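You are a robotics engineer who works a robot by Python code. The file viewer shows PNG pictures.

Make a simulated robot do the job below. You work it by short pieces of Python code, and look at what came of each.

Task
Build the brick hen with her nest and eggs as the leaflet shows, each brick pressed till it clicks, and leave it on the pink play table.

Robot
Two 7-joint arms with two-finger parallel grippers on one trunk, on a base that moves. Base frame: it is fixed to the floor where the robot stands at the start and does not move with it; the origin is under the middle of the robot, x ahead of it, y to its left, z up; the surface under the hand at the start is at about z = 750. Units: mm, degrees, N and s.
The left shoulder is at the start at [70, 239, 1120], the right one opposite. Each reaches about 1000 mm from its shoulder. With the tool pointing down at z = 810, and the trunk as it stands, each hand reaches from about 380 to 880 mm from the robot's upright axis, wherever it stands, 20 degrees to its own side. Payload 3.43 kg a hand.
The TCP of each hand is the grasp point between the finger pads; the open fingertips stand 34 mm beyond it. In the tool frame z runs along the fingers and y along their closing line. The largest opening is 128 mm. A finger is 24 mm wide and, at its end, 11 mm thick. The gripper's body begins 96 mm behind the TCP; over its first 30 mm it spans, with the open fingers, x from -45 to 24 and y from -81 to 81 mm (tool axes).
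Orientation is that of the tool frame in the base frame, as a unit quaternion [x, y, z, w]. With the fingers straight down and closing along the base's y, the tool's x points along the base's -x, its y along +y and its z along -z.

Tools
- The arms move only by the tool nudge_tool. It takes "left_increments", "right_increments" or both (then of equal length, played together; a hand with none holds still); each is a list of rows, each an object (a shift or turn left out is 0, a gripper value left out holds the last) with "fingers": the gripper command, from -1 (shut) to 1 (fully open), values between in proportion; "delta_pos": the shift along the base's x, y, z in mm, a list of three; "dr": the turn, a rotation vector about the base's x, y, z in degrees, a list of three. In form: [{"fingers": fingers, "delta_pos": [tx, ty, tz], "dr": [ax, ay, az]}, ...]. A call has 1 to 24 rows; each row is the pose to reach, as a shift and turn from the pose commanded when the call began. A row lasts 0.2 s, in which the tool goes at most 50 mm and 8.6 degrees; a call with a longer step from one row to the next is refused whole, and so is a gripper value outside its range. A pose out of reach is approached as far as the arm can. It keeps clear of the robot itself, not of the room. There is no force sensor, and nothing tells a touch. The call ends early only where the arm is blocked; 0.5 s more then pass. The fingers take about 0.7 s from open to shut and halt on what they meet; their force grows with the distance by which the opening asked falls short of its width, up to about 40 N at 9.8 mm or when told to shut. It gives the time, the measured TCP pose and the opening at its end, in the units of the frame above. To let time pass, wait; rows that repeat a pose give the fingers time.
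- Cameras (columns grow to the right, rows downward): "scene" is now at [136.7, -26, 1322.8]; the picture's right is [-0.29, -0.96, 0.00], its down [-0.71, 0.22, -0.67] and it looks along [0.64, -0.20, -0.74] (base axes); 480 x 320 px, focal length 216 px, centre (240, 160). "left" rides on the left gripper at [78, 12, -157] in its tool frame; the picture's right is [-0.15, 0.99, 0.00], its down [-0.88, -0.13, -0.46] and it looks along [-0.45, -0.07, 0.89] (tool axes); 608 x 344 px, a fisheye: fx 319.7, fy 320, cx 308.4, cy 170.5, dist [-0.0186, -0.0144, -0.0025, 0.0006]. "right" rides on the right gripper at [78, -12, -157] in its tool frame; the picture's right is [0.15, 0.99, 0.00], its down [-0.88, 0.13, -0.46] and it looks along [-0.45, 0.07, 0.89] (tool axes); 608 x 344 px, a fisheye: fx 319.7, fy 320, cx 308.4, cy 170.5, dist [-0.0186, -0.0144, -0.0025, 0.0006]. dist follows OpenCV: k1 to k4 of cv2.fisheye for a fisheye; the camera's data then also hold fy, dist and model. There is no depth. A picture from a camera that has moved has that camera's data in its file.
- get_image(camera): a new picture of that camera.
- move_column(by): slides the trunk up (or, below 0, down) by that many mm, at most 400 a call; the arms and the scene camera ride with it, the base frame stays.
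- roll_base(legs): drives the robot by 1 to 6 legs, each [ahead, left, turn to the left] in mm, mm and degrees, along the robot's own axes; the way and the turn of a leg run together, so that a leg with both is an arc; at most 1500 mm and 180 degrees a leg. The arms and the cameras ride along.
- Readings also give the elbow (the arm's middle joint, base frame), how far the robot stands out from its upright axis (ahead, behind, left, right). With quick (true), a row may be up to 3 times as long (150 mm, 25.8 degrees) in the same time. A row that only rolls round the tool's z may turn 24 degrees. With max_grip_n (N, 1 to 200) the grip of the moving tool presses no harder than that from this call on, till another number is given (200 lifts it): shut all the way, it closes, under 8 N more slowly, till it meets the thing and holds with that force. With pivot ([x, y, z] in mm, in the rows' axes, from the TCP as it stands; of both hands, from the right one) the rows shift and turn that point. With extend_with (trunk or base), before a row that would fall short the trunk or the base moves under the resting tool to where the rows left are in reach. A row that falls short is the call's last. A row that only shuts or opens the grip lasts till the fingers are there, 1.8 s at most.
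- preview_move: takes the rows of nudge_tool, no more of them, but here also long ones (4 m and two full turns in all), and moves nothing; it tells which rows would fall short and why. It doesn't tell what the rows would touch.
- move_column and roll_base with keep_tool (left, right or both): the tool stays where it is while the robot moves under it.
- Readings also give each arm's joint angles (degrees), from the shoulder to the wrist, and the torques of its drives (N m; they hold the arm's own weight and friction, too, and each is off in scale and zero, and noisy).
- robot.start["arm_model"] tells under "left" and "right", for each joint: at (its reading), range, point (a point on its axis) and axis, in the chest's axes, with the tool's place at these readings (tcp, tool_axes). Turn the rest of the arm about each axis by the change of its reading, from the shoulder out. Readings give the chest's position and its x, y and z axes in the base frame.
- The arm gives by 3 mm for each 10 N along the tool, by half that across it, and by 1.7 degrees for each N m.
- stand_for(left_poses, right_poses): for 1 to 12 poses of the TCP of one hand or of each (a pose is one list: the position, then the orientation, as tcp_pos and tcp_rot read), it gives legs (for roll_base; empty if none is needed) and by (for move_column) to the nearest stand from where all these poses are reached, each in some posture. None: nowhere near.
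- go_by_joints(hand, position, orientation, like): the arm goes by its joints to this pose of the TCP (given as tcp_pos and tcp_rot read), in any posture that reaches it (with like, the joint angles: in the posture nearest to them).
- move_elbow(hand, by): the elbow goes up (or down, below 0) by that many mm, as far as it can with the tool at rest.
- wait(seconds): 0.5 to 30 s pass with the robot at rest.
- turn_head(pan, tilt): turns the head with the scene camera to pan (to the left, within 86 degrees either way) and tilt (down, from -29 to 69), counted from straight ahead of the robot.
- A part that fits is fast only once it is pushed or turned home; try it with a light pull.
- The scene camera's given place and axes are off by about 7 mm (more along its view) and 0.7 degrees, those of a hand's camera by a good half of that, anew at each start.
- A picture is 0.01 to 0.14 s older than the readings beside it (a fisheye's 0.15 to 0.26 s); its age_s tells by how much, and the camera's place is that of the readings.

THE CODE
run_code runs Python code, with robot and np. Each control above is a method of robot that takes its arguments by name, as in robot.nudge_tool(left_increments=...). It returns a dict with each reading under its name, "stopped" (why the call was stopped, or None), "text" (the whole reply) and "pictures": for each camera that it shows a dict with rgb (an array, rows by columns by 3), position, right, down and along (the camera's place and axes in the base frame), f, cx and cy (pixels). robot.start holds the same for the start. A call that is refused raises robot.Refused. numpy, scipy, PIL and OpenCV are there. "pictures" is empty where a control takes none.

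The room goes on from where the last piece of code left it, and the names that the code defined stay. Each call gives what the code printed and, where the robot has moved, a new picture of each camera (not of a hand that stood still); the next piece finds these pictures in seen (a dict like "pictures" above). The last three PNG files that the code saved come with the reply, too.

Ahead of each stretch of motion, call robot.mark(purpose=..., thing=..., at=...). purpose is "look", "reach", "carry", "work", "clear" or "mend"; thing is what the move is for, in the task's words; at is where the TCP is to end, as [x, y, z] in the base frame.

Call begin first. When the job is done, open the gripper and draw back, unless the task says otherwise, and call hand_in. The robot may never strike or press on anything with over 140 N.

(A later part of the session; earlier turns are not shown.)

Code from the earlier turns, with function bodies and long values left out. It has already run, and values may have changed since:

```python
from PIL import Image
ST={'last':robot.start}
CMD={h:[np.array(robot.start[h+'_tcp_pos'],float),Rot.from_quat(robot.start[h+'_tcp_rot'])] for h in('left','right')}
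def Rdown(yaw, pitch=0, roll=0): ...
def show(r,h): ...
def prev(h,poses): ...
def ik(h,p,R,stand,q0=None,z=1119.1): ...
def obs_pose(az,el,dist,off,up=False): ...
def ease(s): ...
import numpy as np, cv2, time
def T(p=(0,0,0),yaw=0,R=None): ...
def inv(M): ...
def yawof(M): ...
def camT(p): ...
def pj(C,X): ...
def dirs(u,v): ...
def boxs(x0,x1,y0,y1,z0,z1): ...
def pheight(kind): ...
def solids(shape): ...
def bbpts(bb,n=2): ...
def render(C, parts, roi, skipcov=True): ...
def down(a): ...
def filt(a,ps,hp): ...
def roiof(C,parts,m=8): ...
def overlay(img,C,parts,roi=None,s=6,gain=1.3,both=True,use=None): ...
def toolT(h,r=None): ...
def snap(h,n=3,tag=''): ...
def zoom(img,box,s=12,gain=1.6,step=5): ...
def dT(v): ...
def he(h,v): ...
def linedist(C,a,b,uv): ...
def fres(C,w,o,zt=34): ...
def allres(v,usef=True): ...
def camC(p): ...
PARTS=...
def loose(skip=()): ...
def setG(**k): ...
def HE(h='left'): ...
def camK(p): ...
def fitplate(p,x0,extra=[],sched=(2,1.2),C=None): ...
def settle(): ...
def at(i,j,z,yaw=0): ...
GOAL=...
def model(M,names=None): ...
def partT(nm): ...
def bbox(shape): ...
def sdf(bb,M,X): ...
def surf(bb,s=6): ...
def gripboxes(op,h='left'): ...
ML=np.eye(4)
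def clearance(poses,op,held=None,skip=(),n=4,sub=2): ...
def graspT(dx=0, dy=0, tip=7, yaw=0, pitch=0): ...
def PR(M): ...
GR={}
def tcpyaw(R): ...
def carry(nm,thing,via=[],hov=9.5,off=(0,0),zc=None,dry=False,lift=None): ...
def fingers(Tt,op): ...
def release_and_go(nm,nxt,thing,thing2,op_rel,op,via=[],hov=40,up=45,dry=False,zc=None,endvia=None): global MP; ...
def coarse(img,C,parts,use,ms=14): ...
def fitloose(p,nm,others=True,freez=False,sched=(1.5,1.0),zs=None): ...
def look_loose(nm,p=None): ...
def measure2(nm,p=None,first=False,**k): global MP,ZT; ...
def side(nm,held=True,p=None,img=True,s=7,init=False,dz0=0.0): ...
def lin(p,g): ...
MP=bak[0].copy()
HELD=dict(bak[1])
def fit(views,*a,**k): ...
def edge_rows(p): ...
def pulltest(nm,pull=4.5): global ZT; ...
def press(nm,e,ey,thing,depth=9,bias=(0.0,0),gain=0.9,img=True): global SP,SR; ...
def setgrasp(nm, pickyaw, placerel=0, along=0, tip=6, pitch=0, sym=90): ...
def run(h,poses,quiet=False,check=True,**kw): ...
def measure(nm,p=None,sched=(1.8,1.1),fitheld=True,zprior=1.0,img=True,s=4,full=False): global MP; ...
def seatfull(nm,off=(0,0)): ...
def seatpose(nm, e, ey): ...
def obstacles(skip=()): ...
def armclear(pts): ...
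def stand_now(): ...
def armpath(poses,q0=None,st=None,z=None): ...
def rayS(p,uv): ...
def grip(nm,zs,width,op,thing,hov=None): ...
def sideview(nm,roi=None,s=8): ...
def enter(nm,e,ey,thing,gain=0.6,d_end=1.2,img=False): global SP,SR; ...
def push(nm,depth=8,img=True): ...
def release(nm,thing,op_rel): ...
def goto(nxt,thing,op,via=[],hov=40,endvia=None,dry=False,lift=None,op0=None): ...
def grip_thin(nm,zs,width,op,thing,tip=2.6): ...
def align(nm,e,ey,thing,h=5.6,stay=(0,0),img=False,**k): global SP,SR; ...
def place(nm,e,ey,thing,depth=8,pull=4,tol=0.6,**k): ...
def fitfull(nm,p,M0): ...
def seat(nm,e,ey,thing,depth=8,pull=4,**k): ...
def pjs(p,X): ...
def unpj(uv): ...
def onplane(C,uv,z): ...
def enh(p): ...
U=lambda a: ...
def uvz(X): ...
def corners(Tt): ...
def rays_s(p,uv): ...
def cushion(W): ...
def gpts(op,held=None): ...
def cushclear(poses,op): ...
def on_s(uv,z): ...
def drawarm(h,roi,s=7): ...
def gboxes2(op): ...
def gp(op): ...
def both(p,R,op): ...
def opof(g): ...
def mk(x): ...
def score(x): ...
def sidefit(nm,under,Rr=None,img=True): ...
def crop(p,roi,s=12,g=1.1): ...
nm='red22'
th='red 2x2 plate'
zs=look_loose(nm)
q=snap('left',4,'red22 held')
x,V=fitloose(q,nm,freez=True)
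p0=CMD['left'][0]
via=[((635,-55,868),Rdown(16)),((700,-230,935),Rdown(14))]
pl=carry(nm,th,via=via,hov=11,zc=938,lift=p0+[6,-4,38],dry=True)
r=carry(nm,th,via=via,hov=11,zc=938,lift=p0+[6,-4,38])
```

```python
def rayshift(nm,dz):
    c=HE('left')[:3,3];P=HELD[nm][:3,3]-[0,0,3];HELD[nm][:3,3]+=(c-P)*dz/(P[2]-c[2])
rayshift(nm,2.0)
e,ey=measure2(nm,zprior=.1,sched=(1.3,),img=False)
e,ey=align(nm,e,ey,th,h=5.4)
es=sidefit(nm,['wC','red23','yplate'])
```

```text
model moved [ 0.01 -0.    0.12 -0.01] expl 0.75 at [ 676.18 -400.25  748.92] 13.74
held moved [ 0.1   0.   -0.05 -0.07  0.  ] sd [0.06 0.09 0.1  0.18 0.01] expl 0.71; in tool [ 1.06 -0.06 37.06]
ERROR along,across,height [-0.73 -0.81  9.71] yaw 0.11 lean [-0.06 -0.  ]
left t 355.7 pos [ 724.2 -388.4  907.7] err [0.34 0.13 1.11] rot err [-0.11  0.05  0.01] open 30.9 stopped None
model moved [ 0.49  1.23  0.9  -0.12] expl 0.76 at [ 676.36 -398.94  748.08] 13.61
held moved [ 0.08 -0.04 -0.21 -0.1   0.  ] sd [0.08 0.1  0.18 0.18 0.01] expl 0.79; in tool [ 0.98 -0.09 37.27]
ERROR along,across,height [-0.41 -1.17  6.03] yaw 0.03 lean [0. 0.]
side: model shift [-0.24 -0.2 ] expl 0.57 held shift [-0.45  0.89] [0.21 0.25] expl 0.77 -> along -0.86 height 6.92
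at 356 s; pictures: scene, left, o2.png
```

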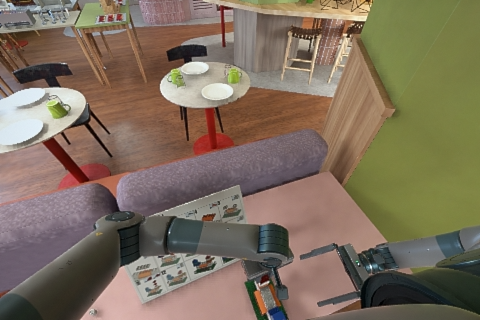

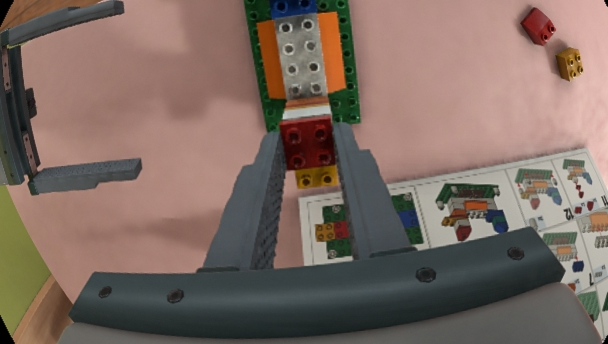

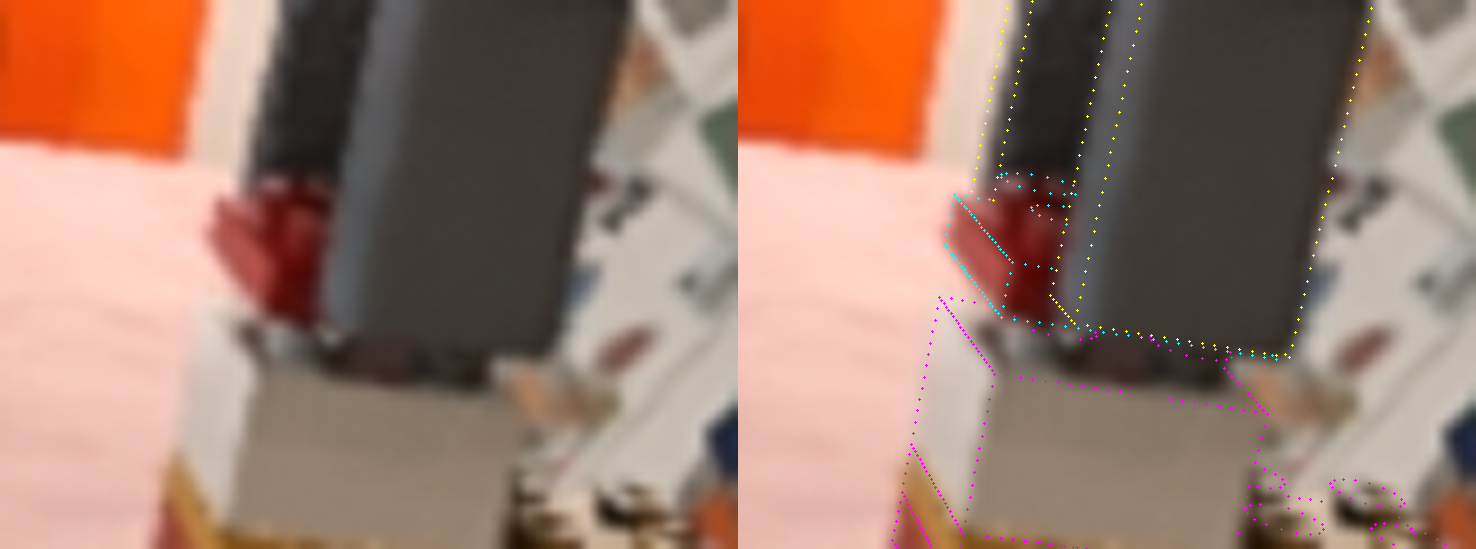

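```python
e=np.array([-0.6,-1.1,6.3])
ea,eya=enter(nm,e,0,th,gain=1.0,d_end=0.8)
es=sidefit(nm,['wC','red23','yplate'])
```

```text
left t 357.3 pos [ 724.3 -387.8  904.5] err [ 0.12 -0.48  3.15] rot err [-0.11  0.05  0.04] open 30.9 stopped None
model moved [-0.17 -0.12  0.6   0.17] expl 0.76 at [ 676.23 -399.09  745.75] 13.78
held moved [-0.12  0.02 -0.03  0.02  0.  ] sd [0.07 0.08 0.1  0.18 0.01] expl 0.77; in tool [ 1.11 -0.07 37.31]
ERROR along,across,height [ 0.23 -0.07  3.09] yaw -0.15 lean [ 0. -0.]
side: model shift [ 0.62 -0.1 ] expl 0.52 held shift [-0.35  0.9 ] [0.25 0.33] expl 0.80 -> along -0.12 height 3.99
at 357 s; pictures: scene, o2.png
```

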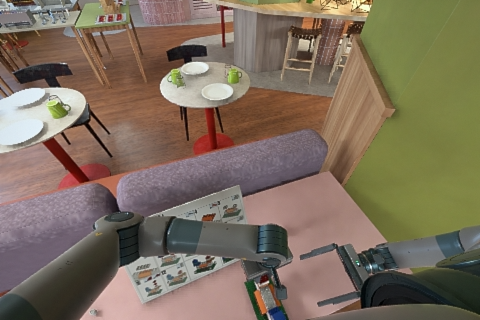

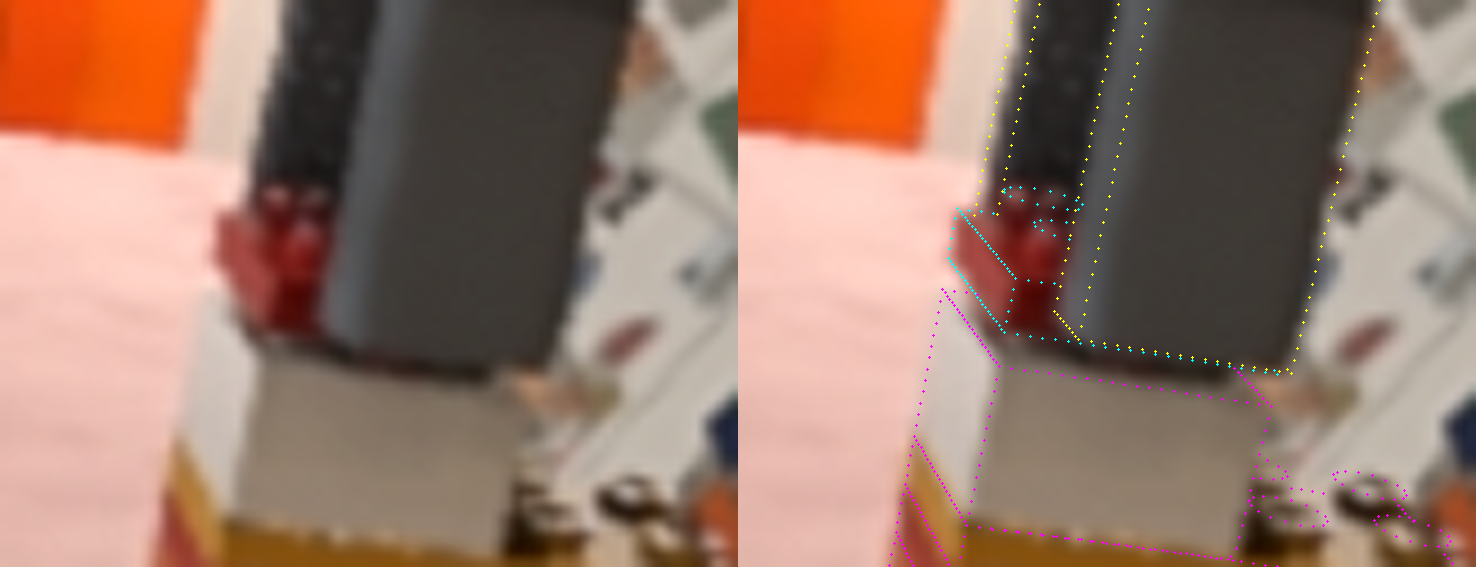

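```python
def pushpull(nm,ea,depth,roi,pull=4,mind=1.7):
    before=snap('right',4)
    e1,ey1=push(nm,depth,img=False);print('drop %.2f'%(ea[2]-e1[2]))
    ims=[crop(before,roi,9),crop(snap('right',4),roi,9)]
    if ea[2]-e1[2]>mind:
        e2,rise=pulltest(nm,pull);ims.append(crop(snap('right',4),roi,9))
    Image.fromarray(np.concatenate(ims,1)).save('a.png')
pushpull(nm,ea,8,(328,5,388,65))
```

```text
left t 358.7 pos [ 725.1 -387.5  901.2] err [ 0.92 -0.18  8.65] rot err [0.09 0.3  0.04] open 30.8 stopped None
model moved [ 0.13 -0.29  0.3   0.17] expl 0.77 at [ 676.43 -399.34  739.95] 13.95
held moved [ 0.19 -0.05 -0.05  0.15  0.  ] sd [0.06 0.09 0.1  0.14 0.01] expl 0.83; in tool [ 0.92 -0.13 37.35]
ERROR along,across,height [0.29 0.03 0.05] yaw -0.16 lean [ 0. -0.]
drop 3.04
PULL: plate edge rose by px [2.23 2.72]
model moved [ 0.07 -0.06  1.93  0.04] expl 0.73 at [ 676.51 -399.38  751.98] 13.99

ERROR along,across,height [0.22 0.06 0.02] yaw -0.20 lean [ 0. -0.]
at 360 s; pictures: scene, a.png
```

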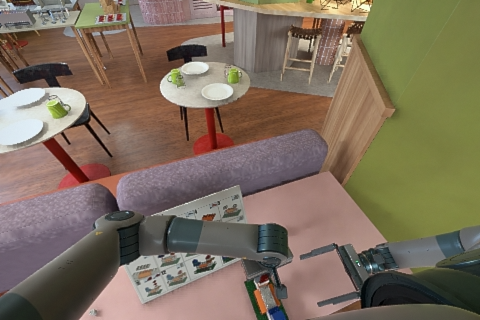

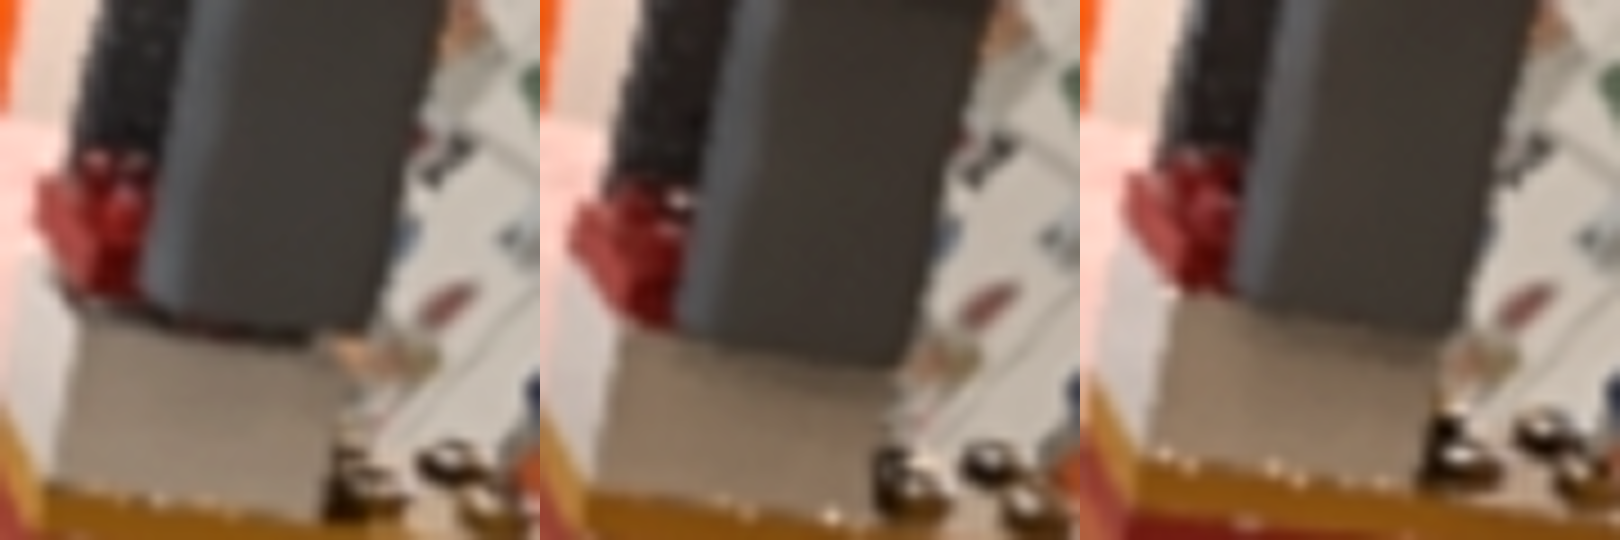

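```python
release('red22',th,44)
setgrasp('rslope',56,along=0,tip=6,pitch=0,sym=180)
print('bslope grasp',(GR['bslope'][:3,3]+34*GR['bslope'][:3,2]).round(1),tcpyaw(PR(GR['bslope'])[1]))
import os;print([f for f in os.listdir('.') if f.endswith('png')], os.getcwd())
Rr=snap('right',5);Lq=snap('left',4,'leaflet view')
def rect(p,C,x0,x1,y0,y1,s=4):
    xs,ys=np.meshgrid(np.arange(x0,x1,1/s),np.arange(y1,y0,-1/s));X=(np.c_[xs.ravel(),ys.ravel(),0*xs.ravel(),1+0*xs.ravel()]@ML.T)[:,:3]
    uv=pj(C,X).reshape(xs.shape+(2,)).astype(np.float32);return cv2.remap(p['rgb'],uv[...,0],uv[...,1],cv2.INTER_CUBIC)
Image.fromarray(rect(Lq,camK(Lq),0,420,0,110,4)).save('a.png')
```

```text
rslope pick yaw 56.0 place yaw 14.0 part yaw in model -180
bslope grasp [-1.  0.  6.] 0.0
['l1.png', 'o3.png', 't_s.png', 's0.png', 'r1.png', 't_l.png', 't_r.png', 'a.png', 'c.png', 's1.png', 'l0.png', 'leafB.png', 'o2.png', 'leaf_s.png', 'leafA.png', 'r0.png', 'o.png', 'b.png'] /workdir/runs/start0
at 361 s; pictures: scene, left, a.png
```

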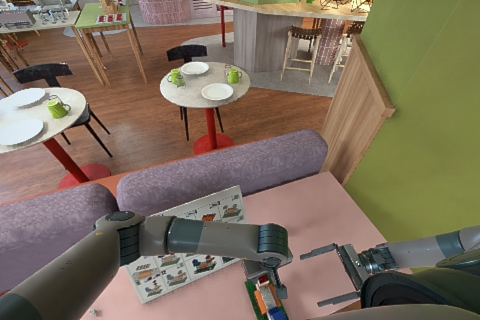

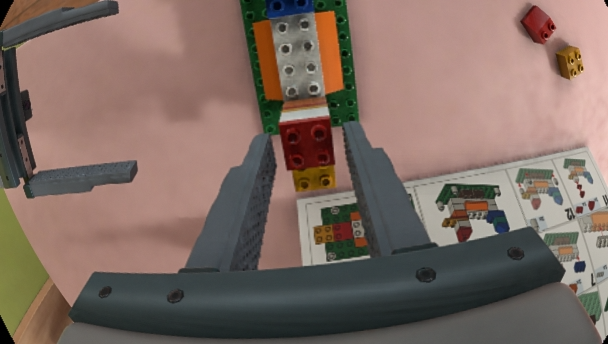

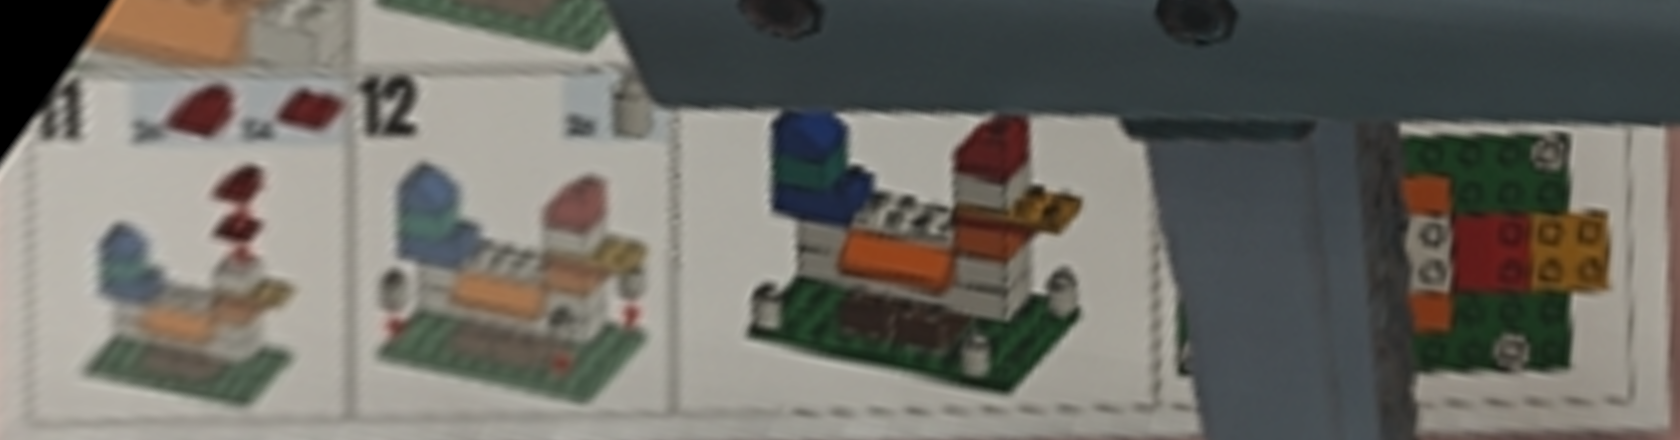

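```python
nm='rslope';th='red slope brick'
setgrasp('rslope',56,along=1,tip=6.5,pitch=0,sym=180)
PARTS[nm][1]+=2.5;PARTS[nm][2]-=2.5
p,R=PR(partT(nm)@GR[nm])
via=[((680,-290,925),Rdown(30))]
pl=goto(nm,th,48,via=via,endvia=p+[14,-20,68],dry=True);print([np.round(a) for a,b,c in pl])
goto(nm,th,48,via=via,endvia=p+[14,-20,68]);print(ST['last']['left_joint angles'])
zs=look_loose(nm)
```

```text
rslope pick yaw 56.0 place yaw 14.0 part yaw in model -180
10 rows; clear [('rslope', (24.2, 7)), ('Mred22', (27.5, 0)), ('MwC', (33.9, 0)), ('spare', (48.4, 7))] at grip [('spare', (42.6, 0)), ('leaflet', (128.2, 0)), ('stand', (132.3, 0)), ('prop', (133.2, 0))]
every row is in reach
[array([ 724., -387.,  922.]), array([ 717., -372.,  939.]), array([ 702., -339.,  935.]), array([ 687., -305.,  928.]), array([ 670., -273.,  915.]), array([ 653., -243.,  898.]), array([ 635., -213.,  881.]), array([ 618., -183.,  864.]), array([ 602., -157.,  841.]), array([ 596., -148.,  828.])]
10 rows; clear [('rslope', (24.2, 7)), ('Mred22', (27.5, 0)), ('MwC', (33.9, 0)), ('spare', (48.4, 7))] at grip [('spare', (42.6, 0)), ('leaflet', (128.2, 0)), ('stand', (132.3, 0)), ('prop', (133.2, 0))]
left t 363.9 pos [ 598.7 -145.8  827.7] err [ 3.19  2.11 -0.5 ] rot err [-0.11  0.46 -0.36] open 48.2 stopped None
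left t 364.4 pos [ 598.7 -145.4  827.4] err [ 3.19  2.51 -0.8 ] rot err [-0.11  0.46 -0.36] open 48.2 stopped None
[36.3, 30.3, -110.7, 127.9, -155.5, 87.6, -25.3]
rslope coarse [-1.04  0.93] 0.75 fit [ 594.4  -147.95  749.84 -123.11] shift [-0.55  0.78  2.14  0.84] [0.16 0.19 0.59 0.29] 0.73
table here in command frame 750.0 (reading says 749.9 ) pose [ 594.36 -148.   -123.11]
at 364 s; pictures: scene, left, o.png
```

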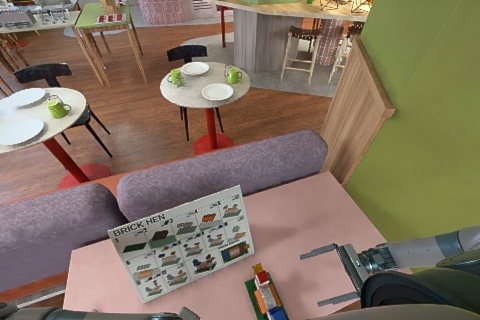

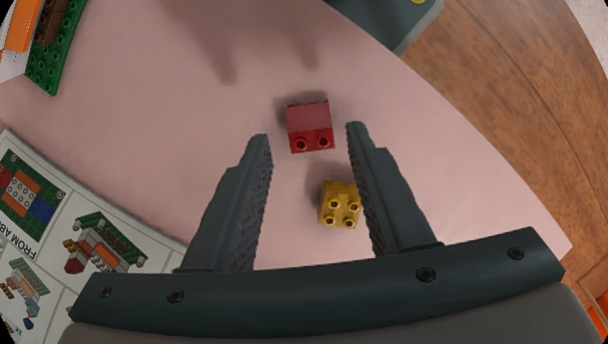

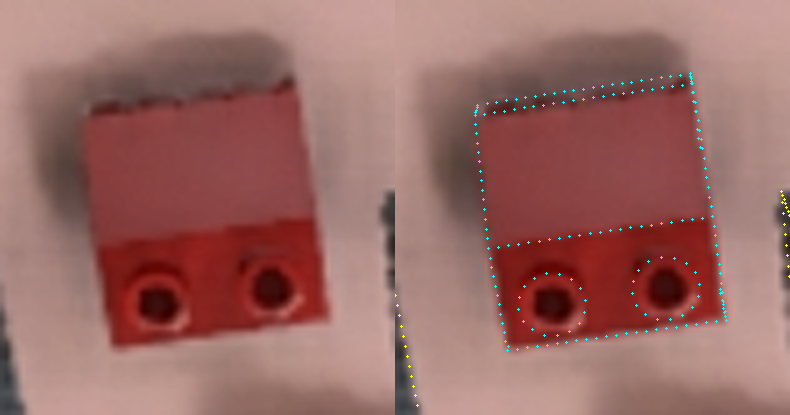

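```python
r=grip(nm,748.7,32,48,th)
assert 29<r['left_opening']<32.5
p0=CMD['left'][0];HELD.pop(nm,None)
via=[((670,-270,925),Rdown(32))]
pl=carry(nm,th,via=via,hov=11,zc=945,lift=p0+[6,-8,50],dry=True);prev('left',pl)
r=carry(nm,th,via=via,hov=11,zc=945,lift=p0+[6,-8,50]);show(ST['last'],'left');print(ST['last']['left_joint angles'])
e,ey=measure2(nm,first=True,full=True)
es=sidefit(nm,['wC','red22','red23','yplate'])
```

```text
left t 366.5 pos [ 596.  -146.6  791.2] err [1.09 0.56 2.  ] rot err [-0.1  -0.05 -0.33] open 30.6 stopped None
12 rows; clear [('Mred22', (16.5, 8)), ('MwC', (22.9, 8)), ('Myplate', (42.1, 8)), ('Mred23', (48.5, 8))]
every row is in reach
12 rows; clear [('Mred22', (16.5, 8)), ('MwC', (22.9, 8)), ('Myplate', (42.1, 8)), ('Mred23', (48.5, 8))]
left t 369.5 pos [ 724.  -385.2  923.2] err [-0.06  2.34  2.4 ] rot err [-0.14  0.21  0.03] open 30.6 stopped None
left t 370.0 pos [ 724.  -385.   923.3] err [-0.06  2.54  2.5 ] rot err [-0.14  0.21  0.03] open 30.6 stopped None
[53.7, -5.8, -103.9, 107.0, -127.2, 92.2, -58.9]
coarse model [ 1.21 -1.85] 0.82 held [-2.88 -3.27] 0.28
model moved [-0.53  0.29  1.66 -0.18] expl 0.76 at [ 677.14 -401.08  747.46] 13.81
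held moved [ 0.17  0.17  0.14 -0.05  2.83] sd [0.34 0.27 0.63 0.23 1.19] expl 0.58; in tool [ 5.36 -2.31 40.34]
ERROR along,across,height [-4.57 -0.37 11.4 ] yaw 0.13 lean [2.82 0.01]
side: model shift [-0.43  0.7 ] expl 0.54 held shift [ 0.86 -0.2 ] [0.76 0.47] expl 0.45 -> along -3.70 height 11.20
at 370 s; pictures: scene, left, o.png, o2.png
```

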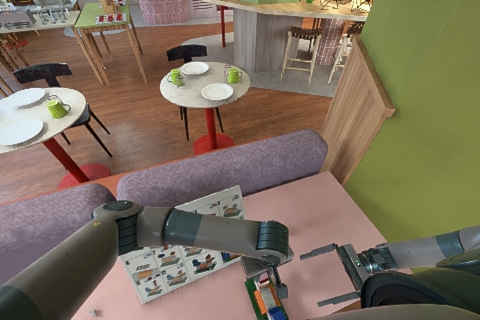

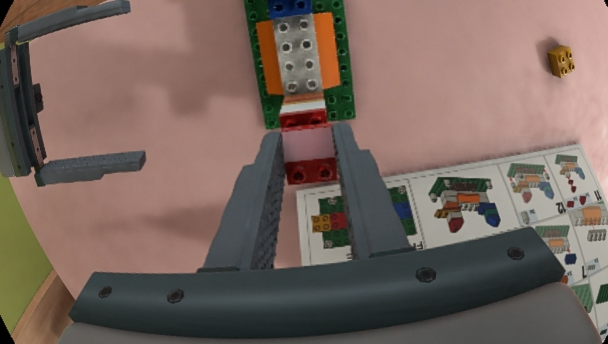

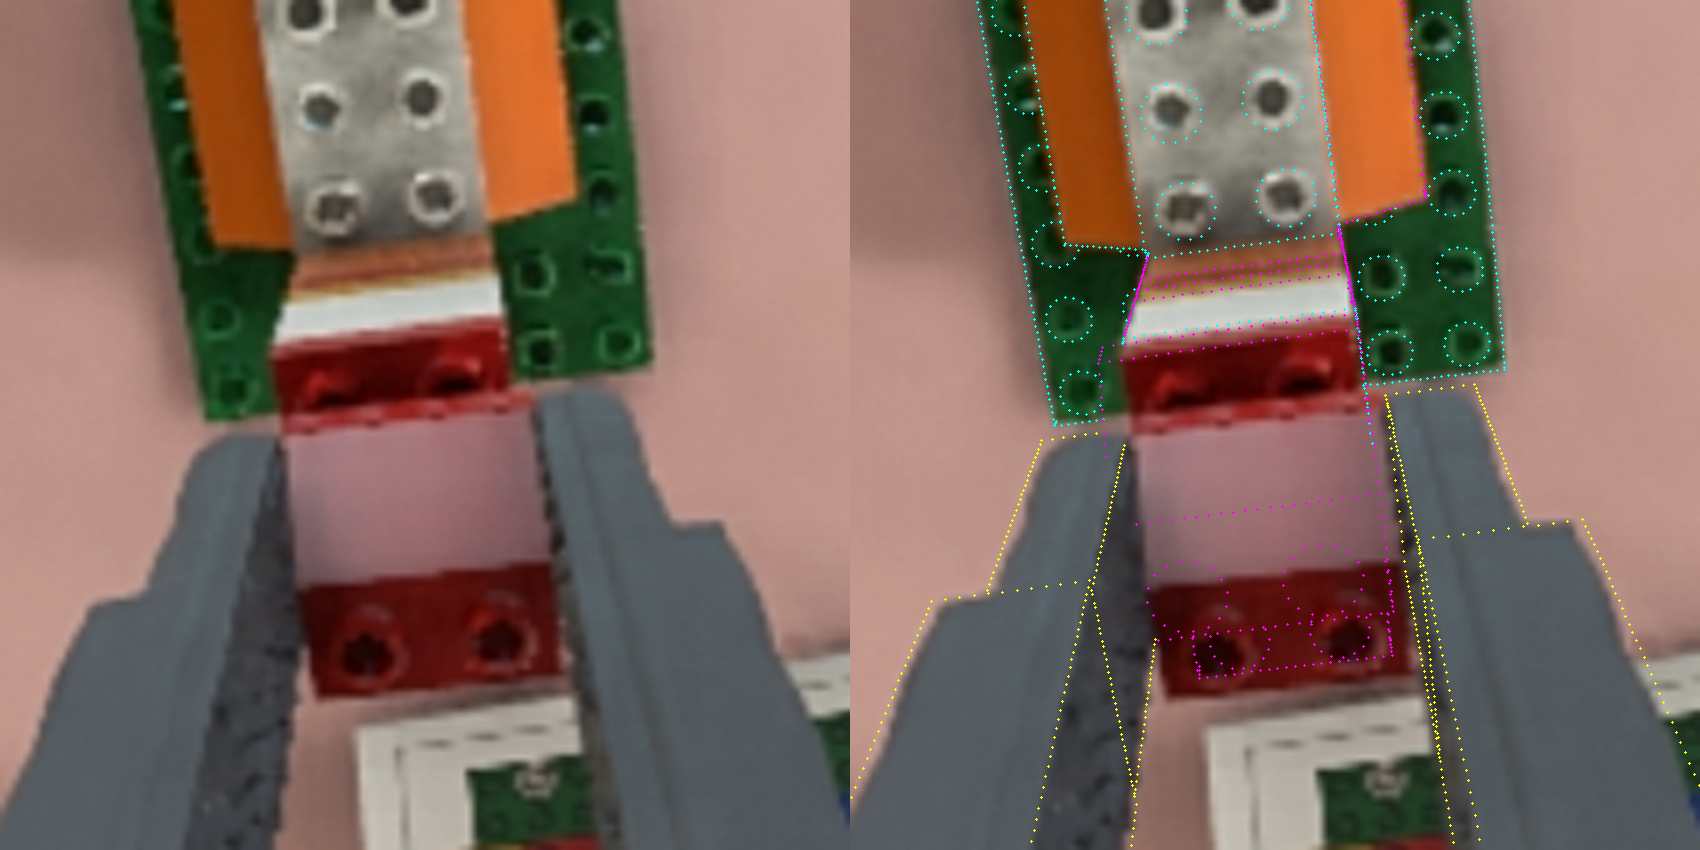

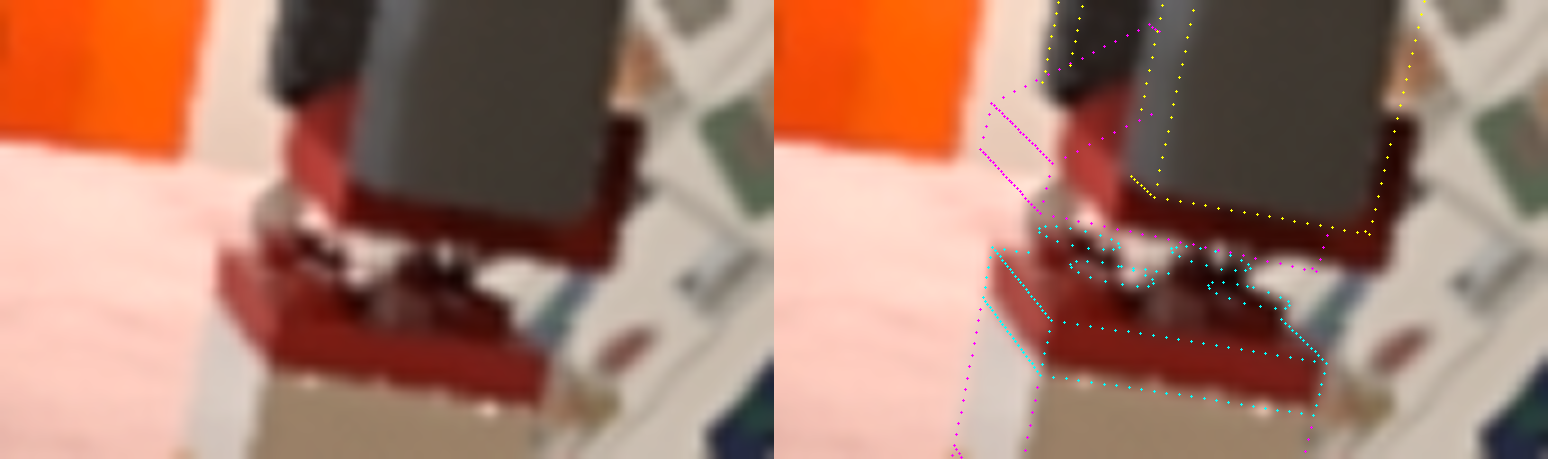

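```python
HELD[nm]=inv(GR[nm]).copy();HELD[nm][:3,3]=[-3.0,-0.15,41]
e,ey=measure2(nm,full=True,sched=(2,1.5,1.1))
es=sidefit(nm,['wC','red22','red23','yplate'])
```

```text
model moved [0.02 0.   1.77 0.  ] expl 0.76 at [ 677.17 -401.07  747.57] 13.81
held moved [ 2.5  -0.02 -2.38 -0.51 -1.25] sd [0.22 0.11 0.44 0.21 0.46] expl 0.55; in tool [-5.91 -0.17 43.37]
ERROR along,across,height [6.68 1.79 8.26] yaw -0.33 lean [-1.25  0.  ]
side: model shift [-0.05  0.03] expl 0.49 held shift [-1.11  2.48] [0.24 0.2 ] expl 0.68 -> along 5.58 height 10.74
at 370 s; pictures: o.png, o2.png
```

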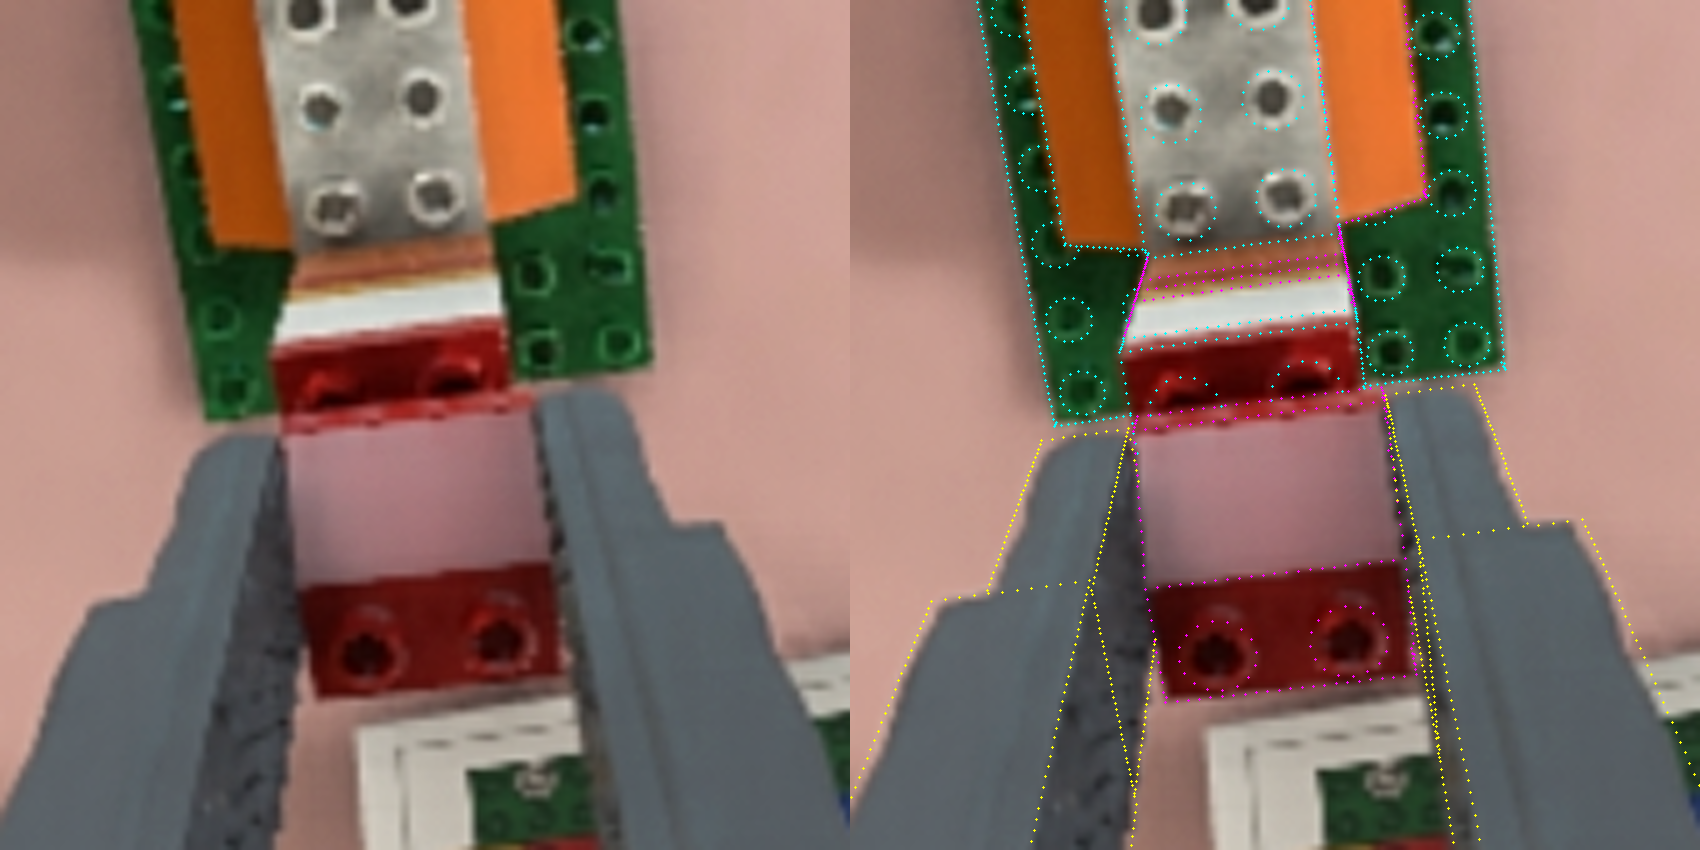

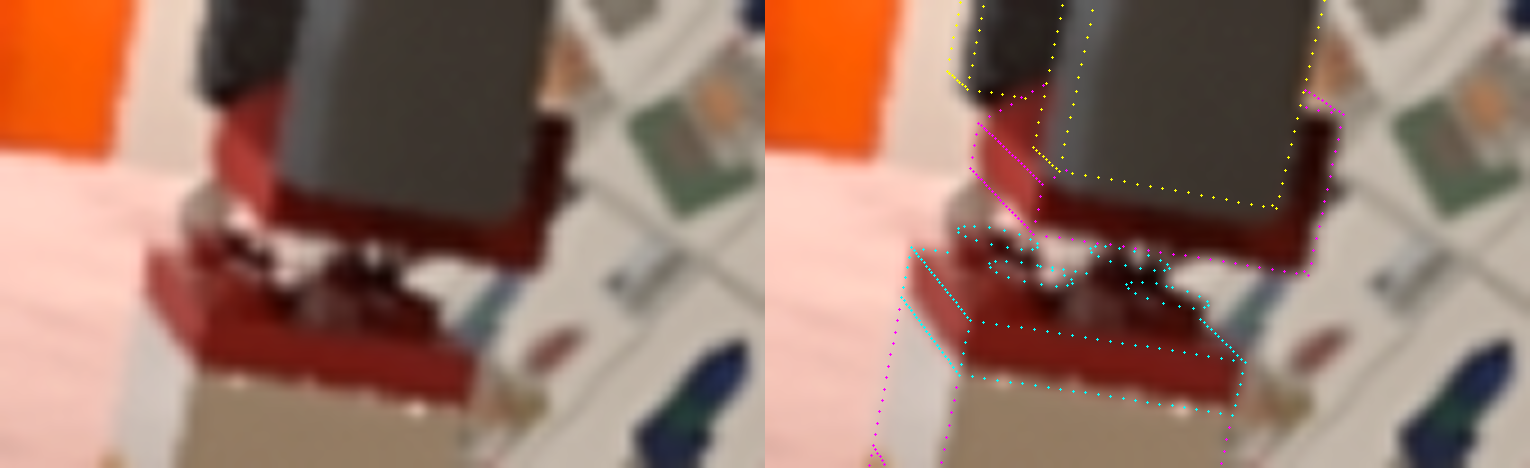

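```python
P=HELD[nm][:3,3].copy();HELD[nm]=inv(GR[nm]).copy();HELD[nm][:3,3]=P+[0.35,0,0];rayshift(nm,1.7)
e,ey=measure2(nm,zprior=.1,sched=(1.3,),img=False)
e,ey=align(nm,e,ey,th,h=5.4)
es=sidefit(nm,['wC','red22','red23','yplate'])
```

```text
model moved [-0.01  0.    1.72  0.01] expl 0.76 at [ 677.16 -401.07  747.52] 13.83
held moved [ 0.03  0.02 -0.06 -0.37 -0.  ] sd [0.07 0.13 0.1  0.21 0.01] expl 0.49; in tool [-4.87 -0.06 41.73]
ERROR along,across,height [5.65 1.88 9.95] yaw -0.21 lean [-0.  0.]
left t 371.9 pos [ 719.6 -389.8  919.1] err [0.57 0.93 2.85] rot err [-0.14  0.21 -0.18] open 30.5 stopped None
model moved [-0.18  1.21  1.8   0.16] expl 0.75 at [ 676.7  -399.94  747.24] 13.99
held moved [ 0.18  0.02 -0.28 -0.39 -0.  ] sd [0.1  0.09 0.18 0.17 0.01] expl 0.78; in tool [-5.05 -0.04 42.01]
ERROR along,across,height [ 0.35 -1.33  5.39] yaw -0.55 lean [-0. -0.]
side: model shift [ 0.62 -0.49] expl 0.51 held shift [-0.16  1.02] [0.27 0.41] expl 0.54 -> along 0.20 height 6.41
at 372 s; pictures: scene, left, o2.png
```

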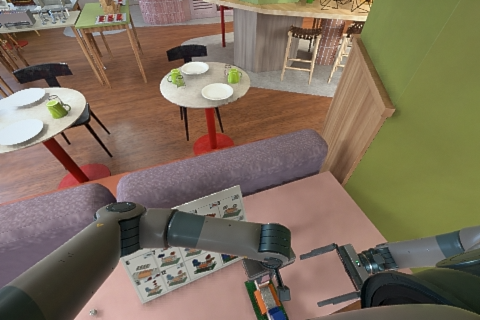

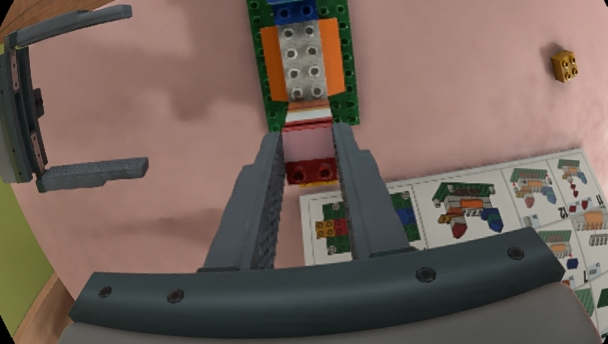

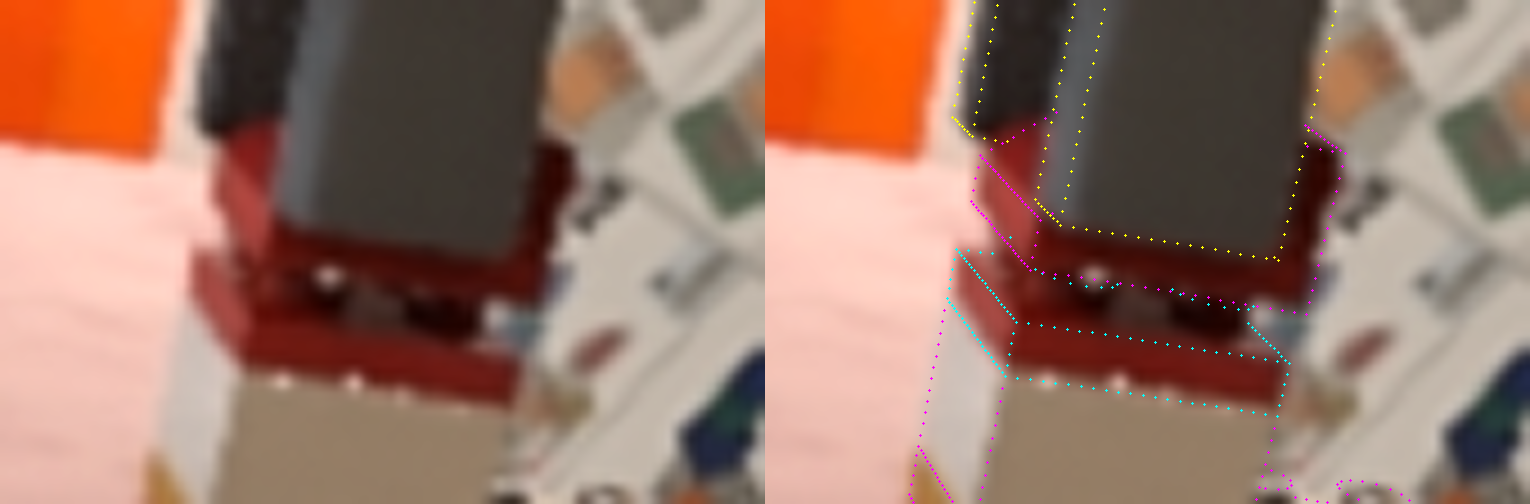

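```python
e=np.array([0.3,-1.25,5.8])
ea,eya=enter(nm,e,0,th,gain=1.0,d_end=0.8)
es=sidefit(nm,['wC','red22','red23','yplate'])
if np.abs(ea[:2]).max()<0.5 and ea[2]<3.7: pushpull(nm,ea,8,(328,0,388,60))
```

```text
left t 373.2 pos [ 719.3 -389.2  915.7] err [0.85 0.44 4.05] rot err [-0.24  0.08 -0.16] open 30.5 stopped None
model moved [ 0.17 -0.14  0.64 -0.06] expl 0.75 at [ 676.9  -400.03  744.89] 13.93
held moved [-0.15  0.08 -0.01 -0.1  -0.  ] sd [0.07 0.08 0.1  0.19 0.01] expl 0.78; in tool [-4.91  0.04 42.02]
ERROR along,across,height [-0.27  0.2   3.14] yaw -0.05 lean [-0. -0.]
side: model shift [-0.42  0.2 ] expl 0.55 held shift [0.28 0.51] [0.26 0.37] expl 0.51 -> along 0.01 height 3.65
left t 374.5 pos [ 719.5 -389.6  911.5] err [1.05 0.04 8.65] rot err [-0.03  0.23 -0.27] open 30.5 stopped None
model moved [ 0.07 -0.3  -0.51  0.13] expl 0.78 at [ 677.04 -400.31  739.15] 14.06
held moved [-0.03  0.01 -0.   -0.12 -0.  ] sd [0.07 0.08 0.1  0.18 0.01] expl 0.80; in tool [-4.88  0.05 42.02]
ERROR along,across,height [-0.37  0.41  0.09] yaw -0.29 lean [-0. -0.]
drop 3.06
PULL: plate edge rose by px [2.27 2.71]
model moved [ 0.15 -0.08  2.46  0.02] expl 0.74 at [ 677.21 -400.35  750.82] 14.08

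ERROR along,across,height [-0.52  0.47  0.42] yaw -0.32 lean [-0. -0.]
at 376 s; pictures: scene, o2.png, a.png
```

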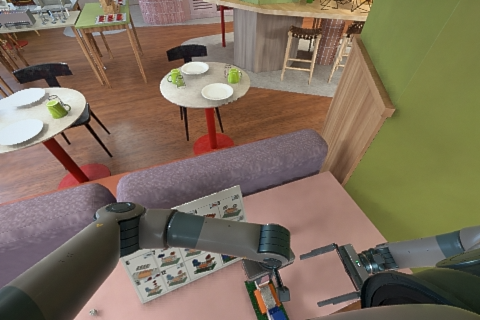

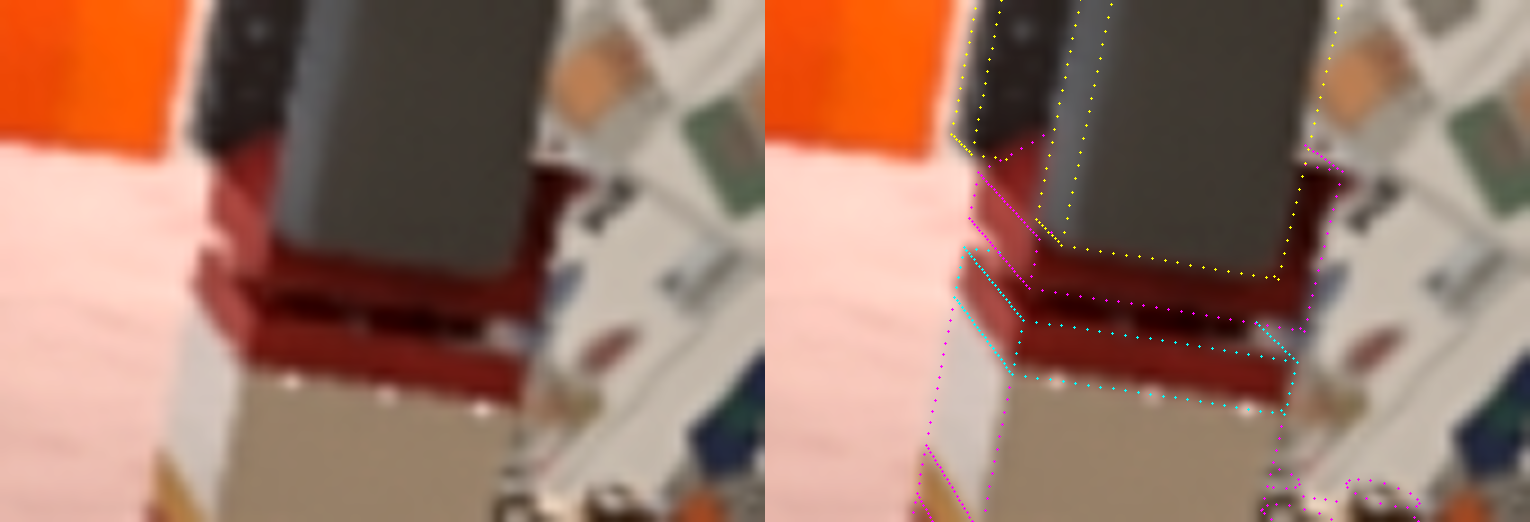

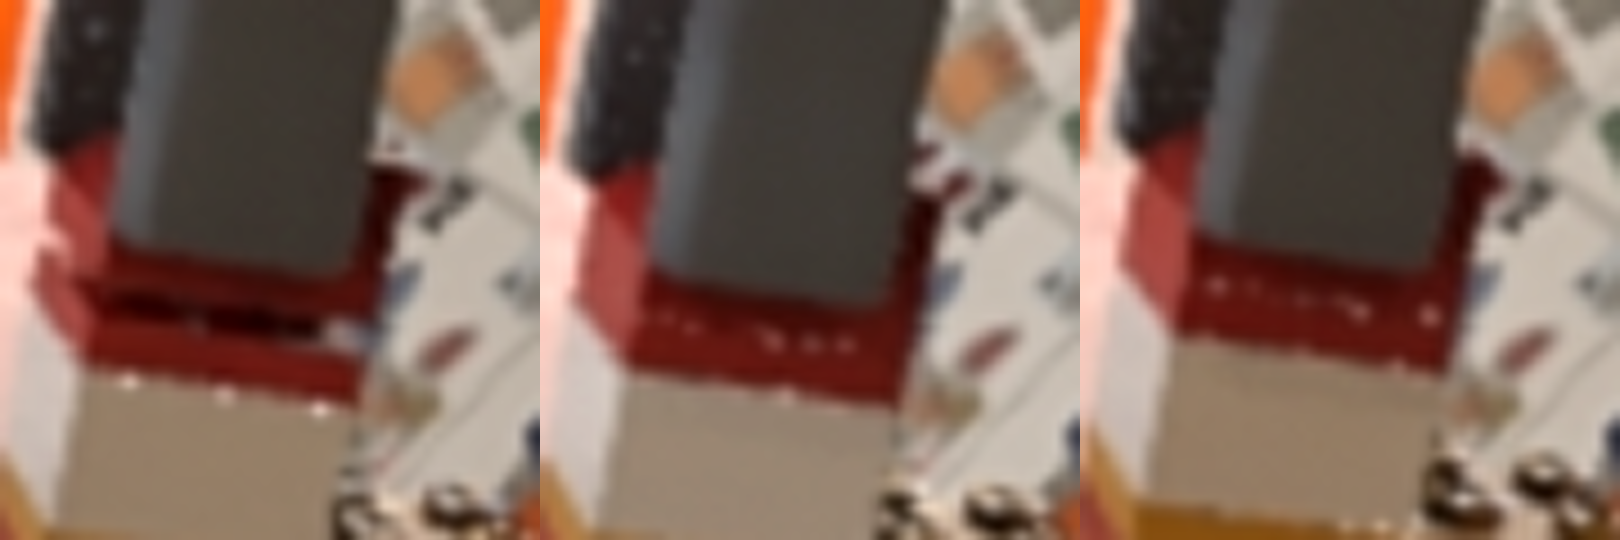

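```python
release('rslope',th,44)
GOAL['egg1']=T([56,-40,6.4]);GOAL['egg2']=T([72,40,6.4]);GOAL['egg3']=T([-72,-40,6.4])
for n_,py,pr,pit in(('egg1',80,90,13),('egg2',0,-90,13),('egg3',190,90,0)):
    setgrasp(n_,py,placerel=pr,along=0,tip=9.5,pitch=pit,sym=0)
    p,R=PR(partT(n_)@GR[n_]);pl=[(p+[0,0,d],R,0) for d in(60,30,0)]
    q0=np.array([77,30,-119,87,-103,51,70+(py-193)])
    print('  pick',[np.round(both(a,b,34)) for a,b,_ in pl],armpath(pl,q0=q0)[0],clearance(pl,34,skip=(n_,),n=3))
    p,R=PR(MP@GOAL[n_]@GR[n_]);pl=[(p+[0,0,d],R,0) for d in(150,100,50,20,0,-2)]
    print('  place',p.round(),clearance(pl,28,skip=(n_,),n=6));prev('left',[(p+[0,0,150],R,None),(p,R,None)])
```

```text
egg1 pick yaw 80.0 place yaw 104.1 part yaw in model 10
  pick [array([222.,  63.]), array([211.,  58.]), array([203.,  54.])] [(122.0, 0), (110.0, 0), (98.0, 0)] [('leaflet', (54.4, 2)), ('stand', (126.3, 2)), ('prop', (136.8, 2))]
  place [ 743. -433.  797.] [('MbrownB', (-0.9, 4)), ('MslopeA', (-0.9, 3)), ('Mplate', (1.7, 5)), ('Mrslope', (11.0, 5)), ('Mw28', (12.5, 4)), ('MwB', (12.5, 3))]
left hand would fall short: row 2 (row 2: the arm would meet the robot's body; short by 75.0 mm and 0.0 degrees; the last pose is in reach with the trunk moved by -100.0 mm; with extend_with the robot looks for a place from which the rows are in reach)
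egg2 pick yaw 0.0 place yaw -75.9 part yaw in model -90
  pick [array([36., 31.]), array([36., 40.]), array([36., 35.])] [(47.0, 0), (32.0, 0), (27.0, 0)] [('leaflet', (30.7, 0)), ('stand', (48.1, 2)), ('prop', (80.7, 2))]
  place [ 735. -337.  797.] [('Mplate', (1.7, 5)), ('Mrslope', (11.0, 5)), ('MslopeB', (11.2, 4)), ('Mw28', (12.5, 4)), ('MwB', (12.5, 3)), ('Morange', (12.5, 2))]
every row is in reach
egg3 pick yaw -170.0 place yaw 104.1 part yaw in model -100
  pick [array([43., 36.]), array([43., 39.]), array([29., 36.])] [(53.0, 0), (36.0, 0), (21.0, 0)] [('stand', (21.1, 2)), ('prop', (27.6, 2)), ('leaflet', (32.1, 0))]
  place [ 617. -457.  798.] [('Mplate', (3.0, 5)), ('MslopeA', (9.1, 4)), ('MwA', (11.1, 4)), ('Mblue', (11.1, 3)), ('Mteal', (11.1, 3)), ('Mbslope', (11.1, 2))]
left hand would fall short: row 1, 2 (row 1: the arm would meet the robot's body; short by 11.0 mm and 7.0 degrees; the last pose is in reach with the trunk moved by -700.0 mm; with extend_with the robot looks for a place from which the rows are in reach)
at 377 s; pictures: scene, left
```

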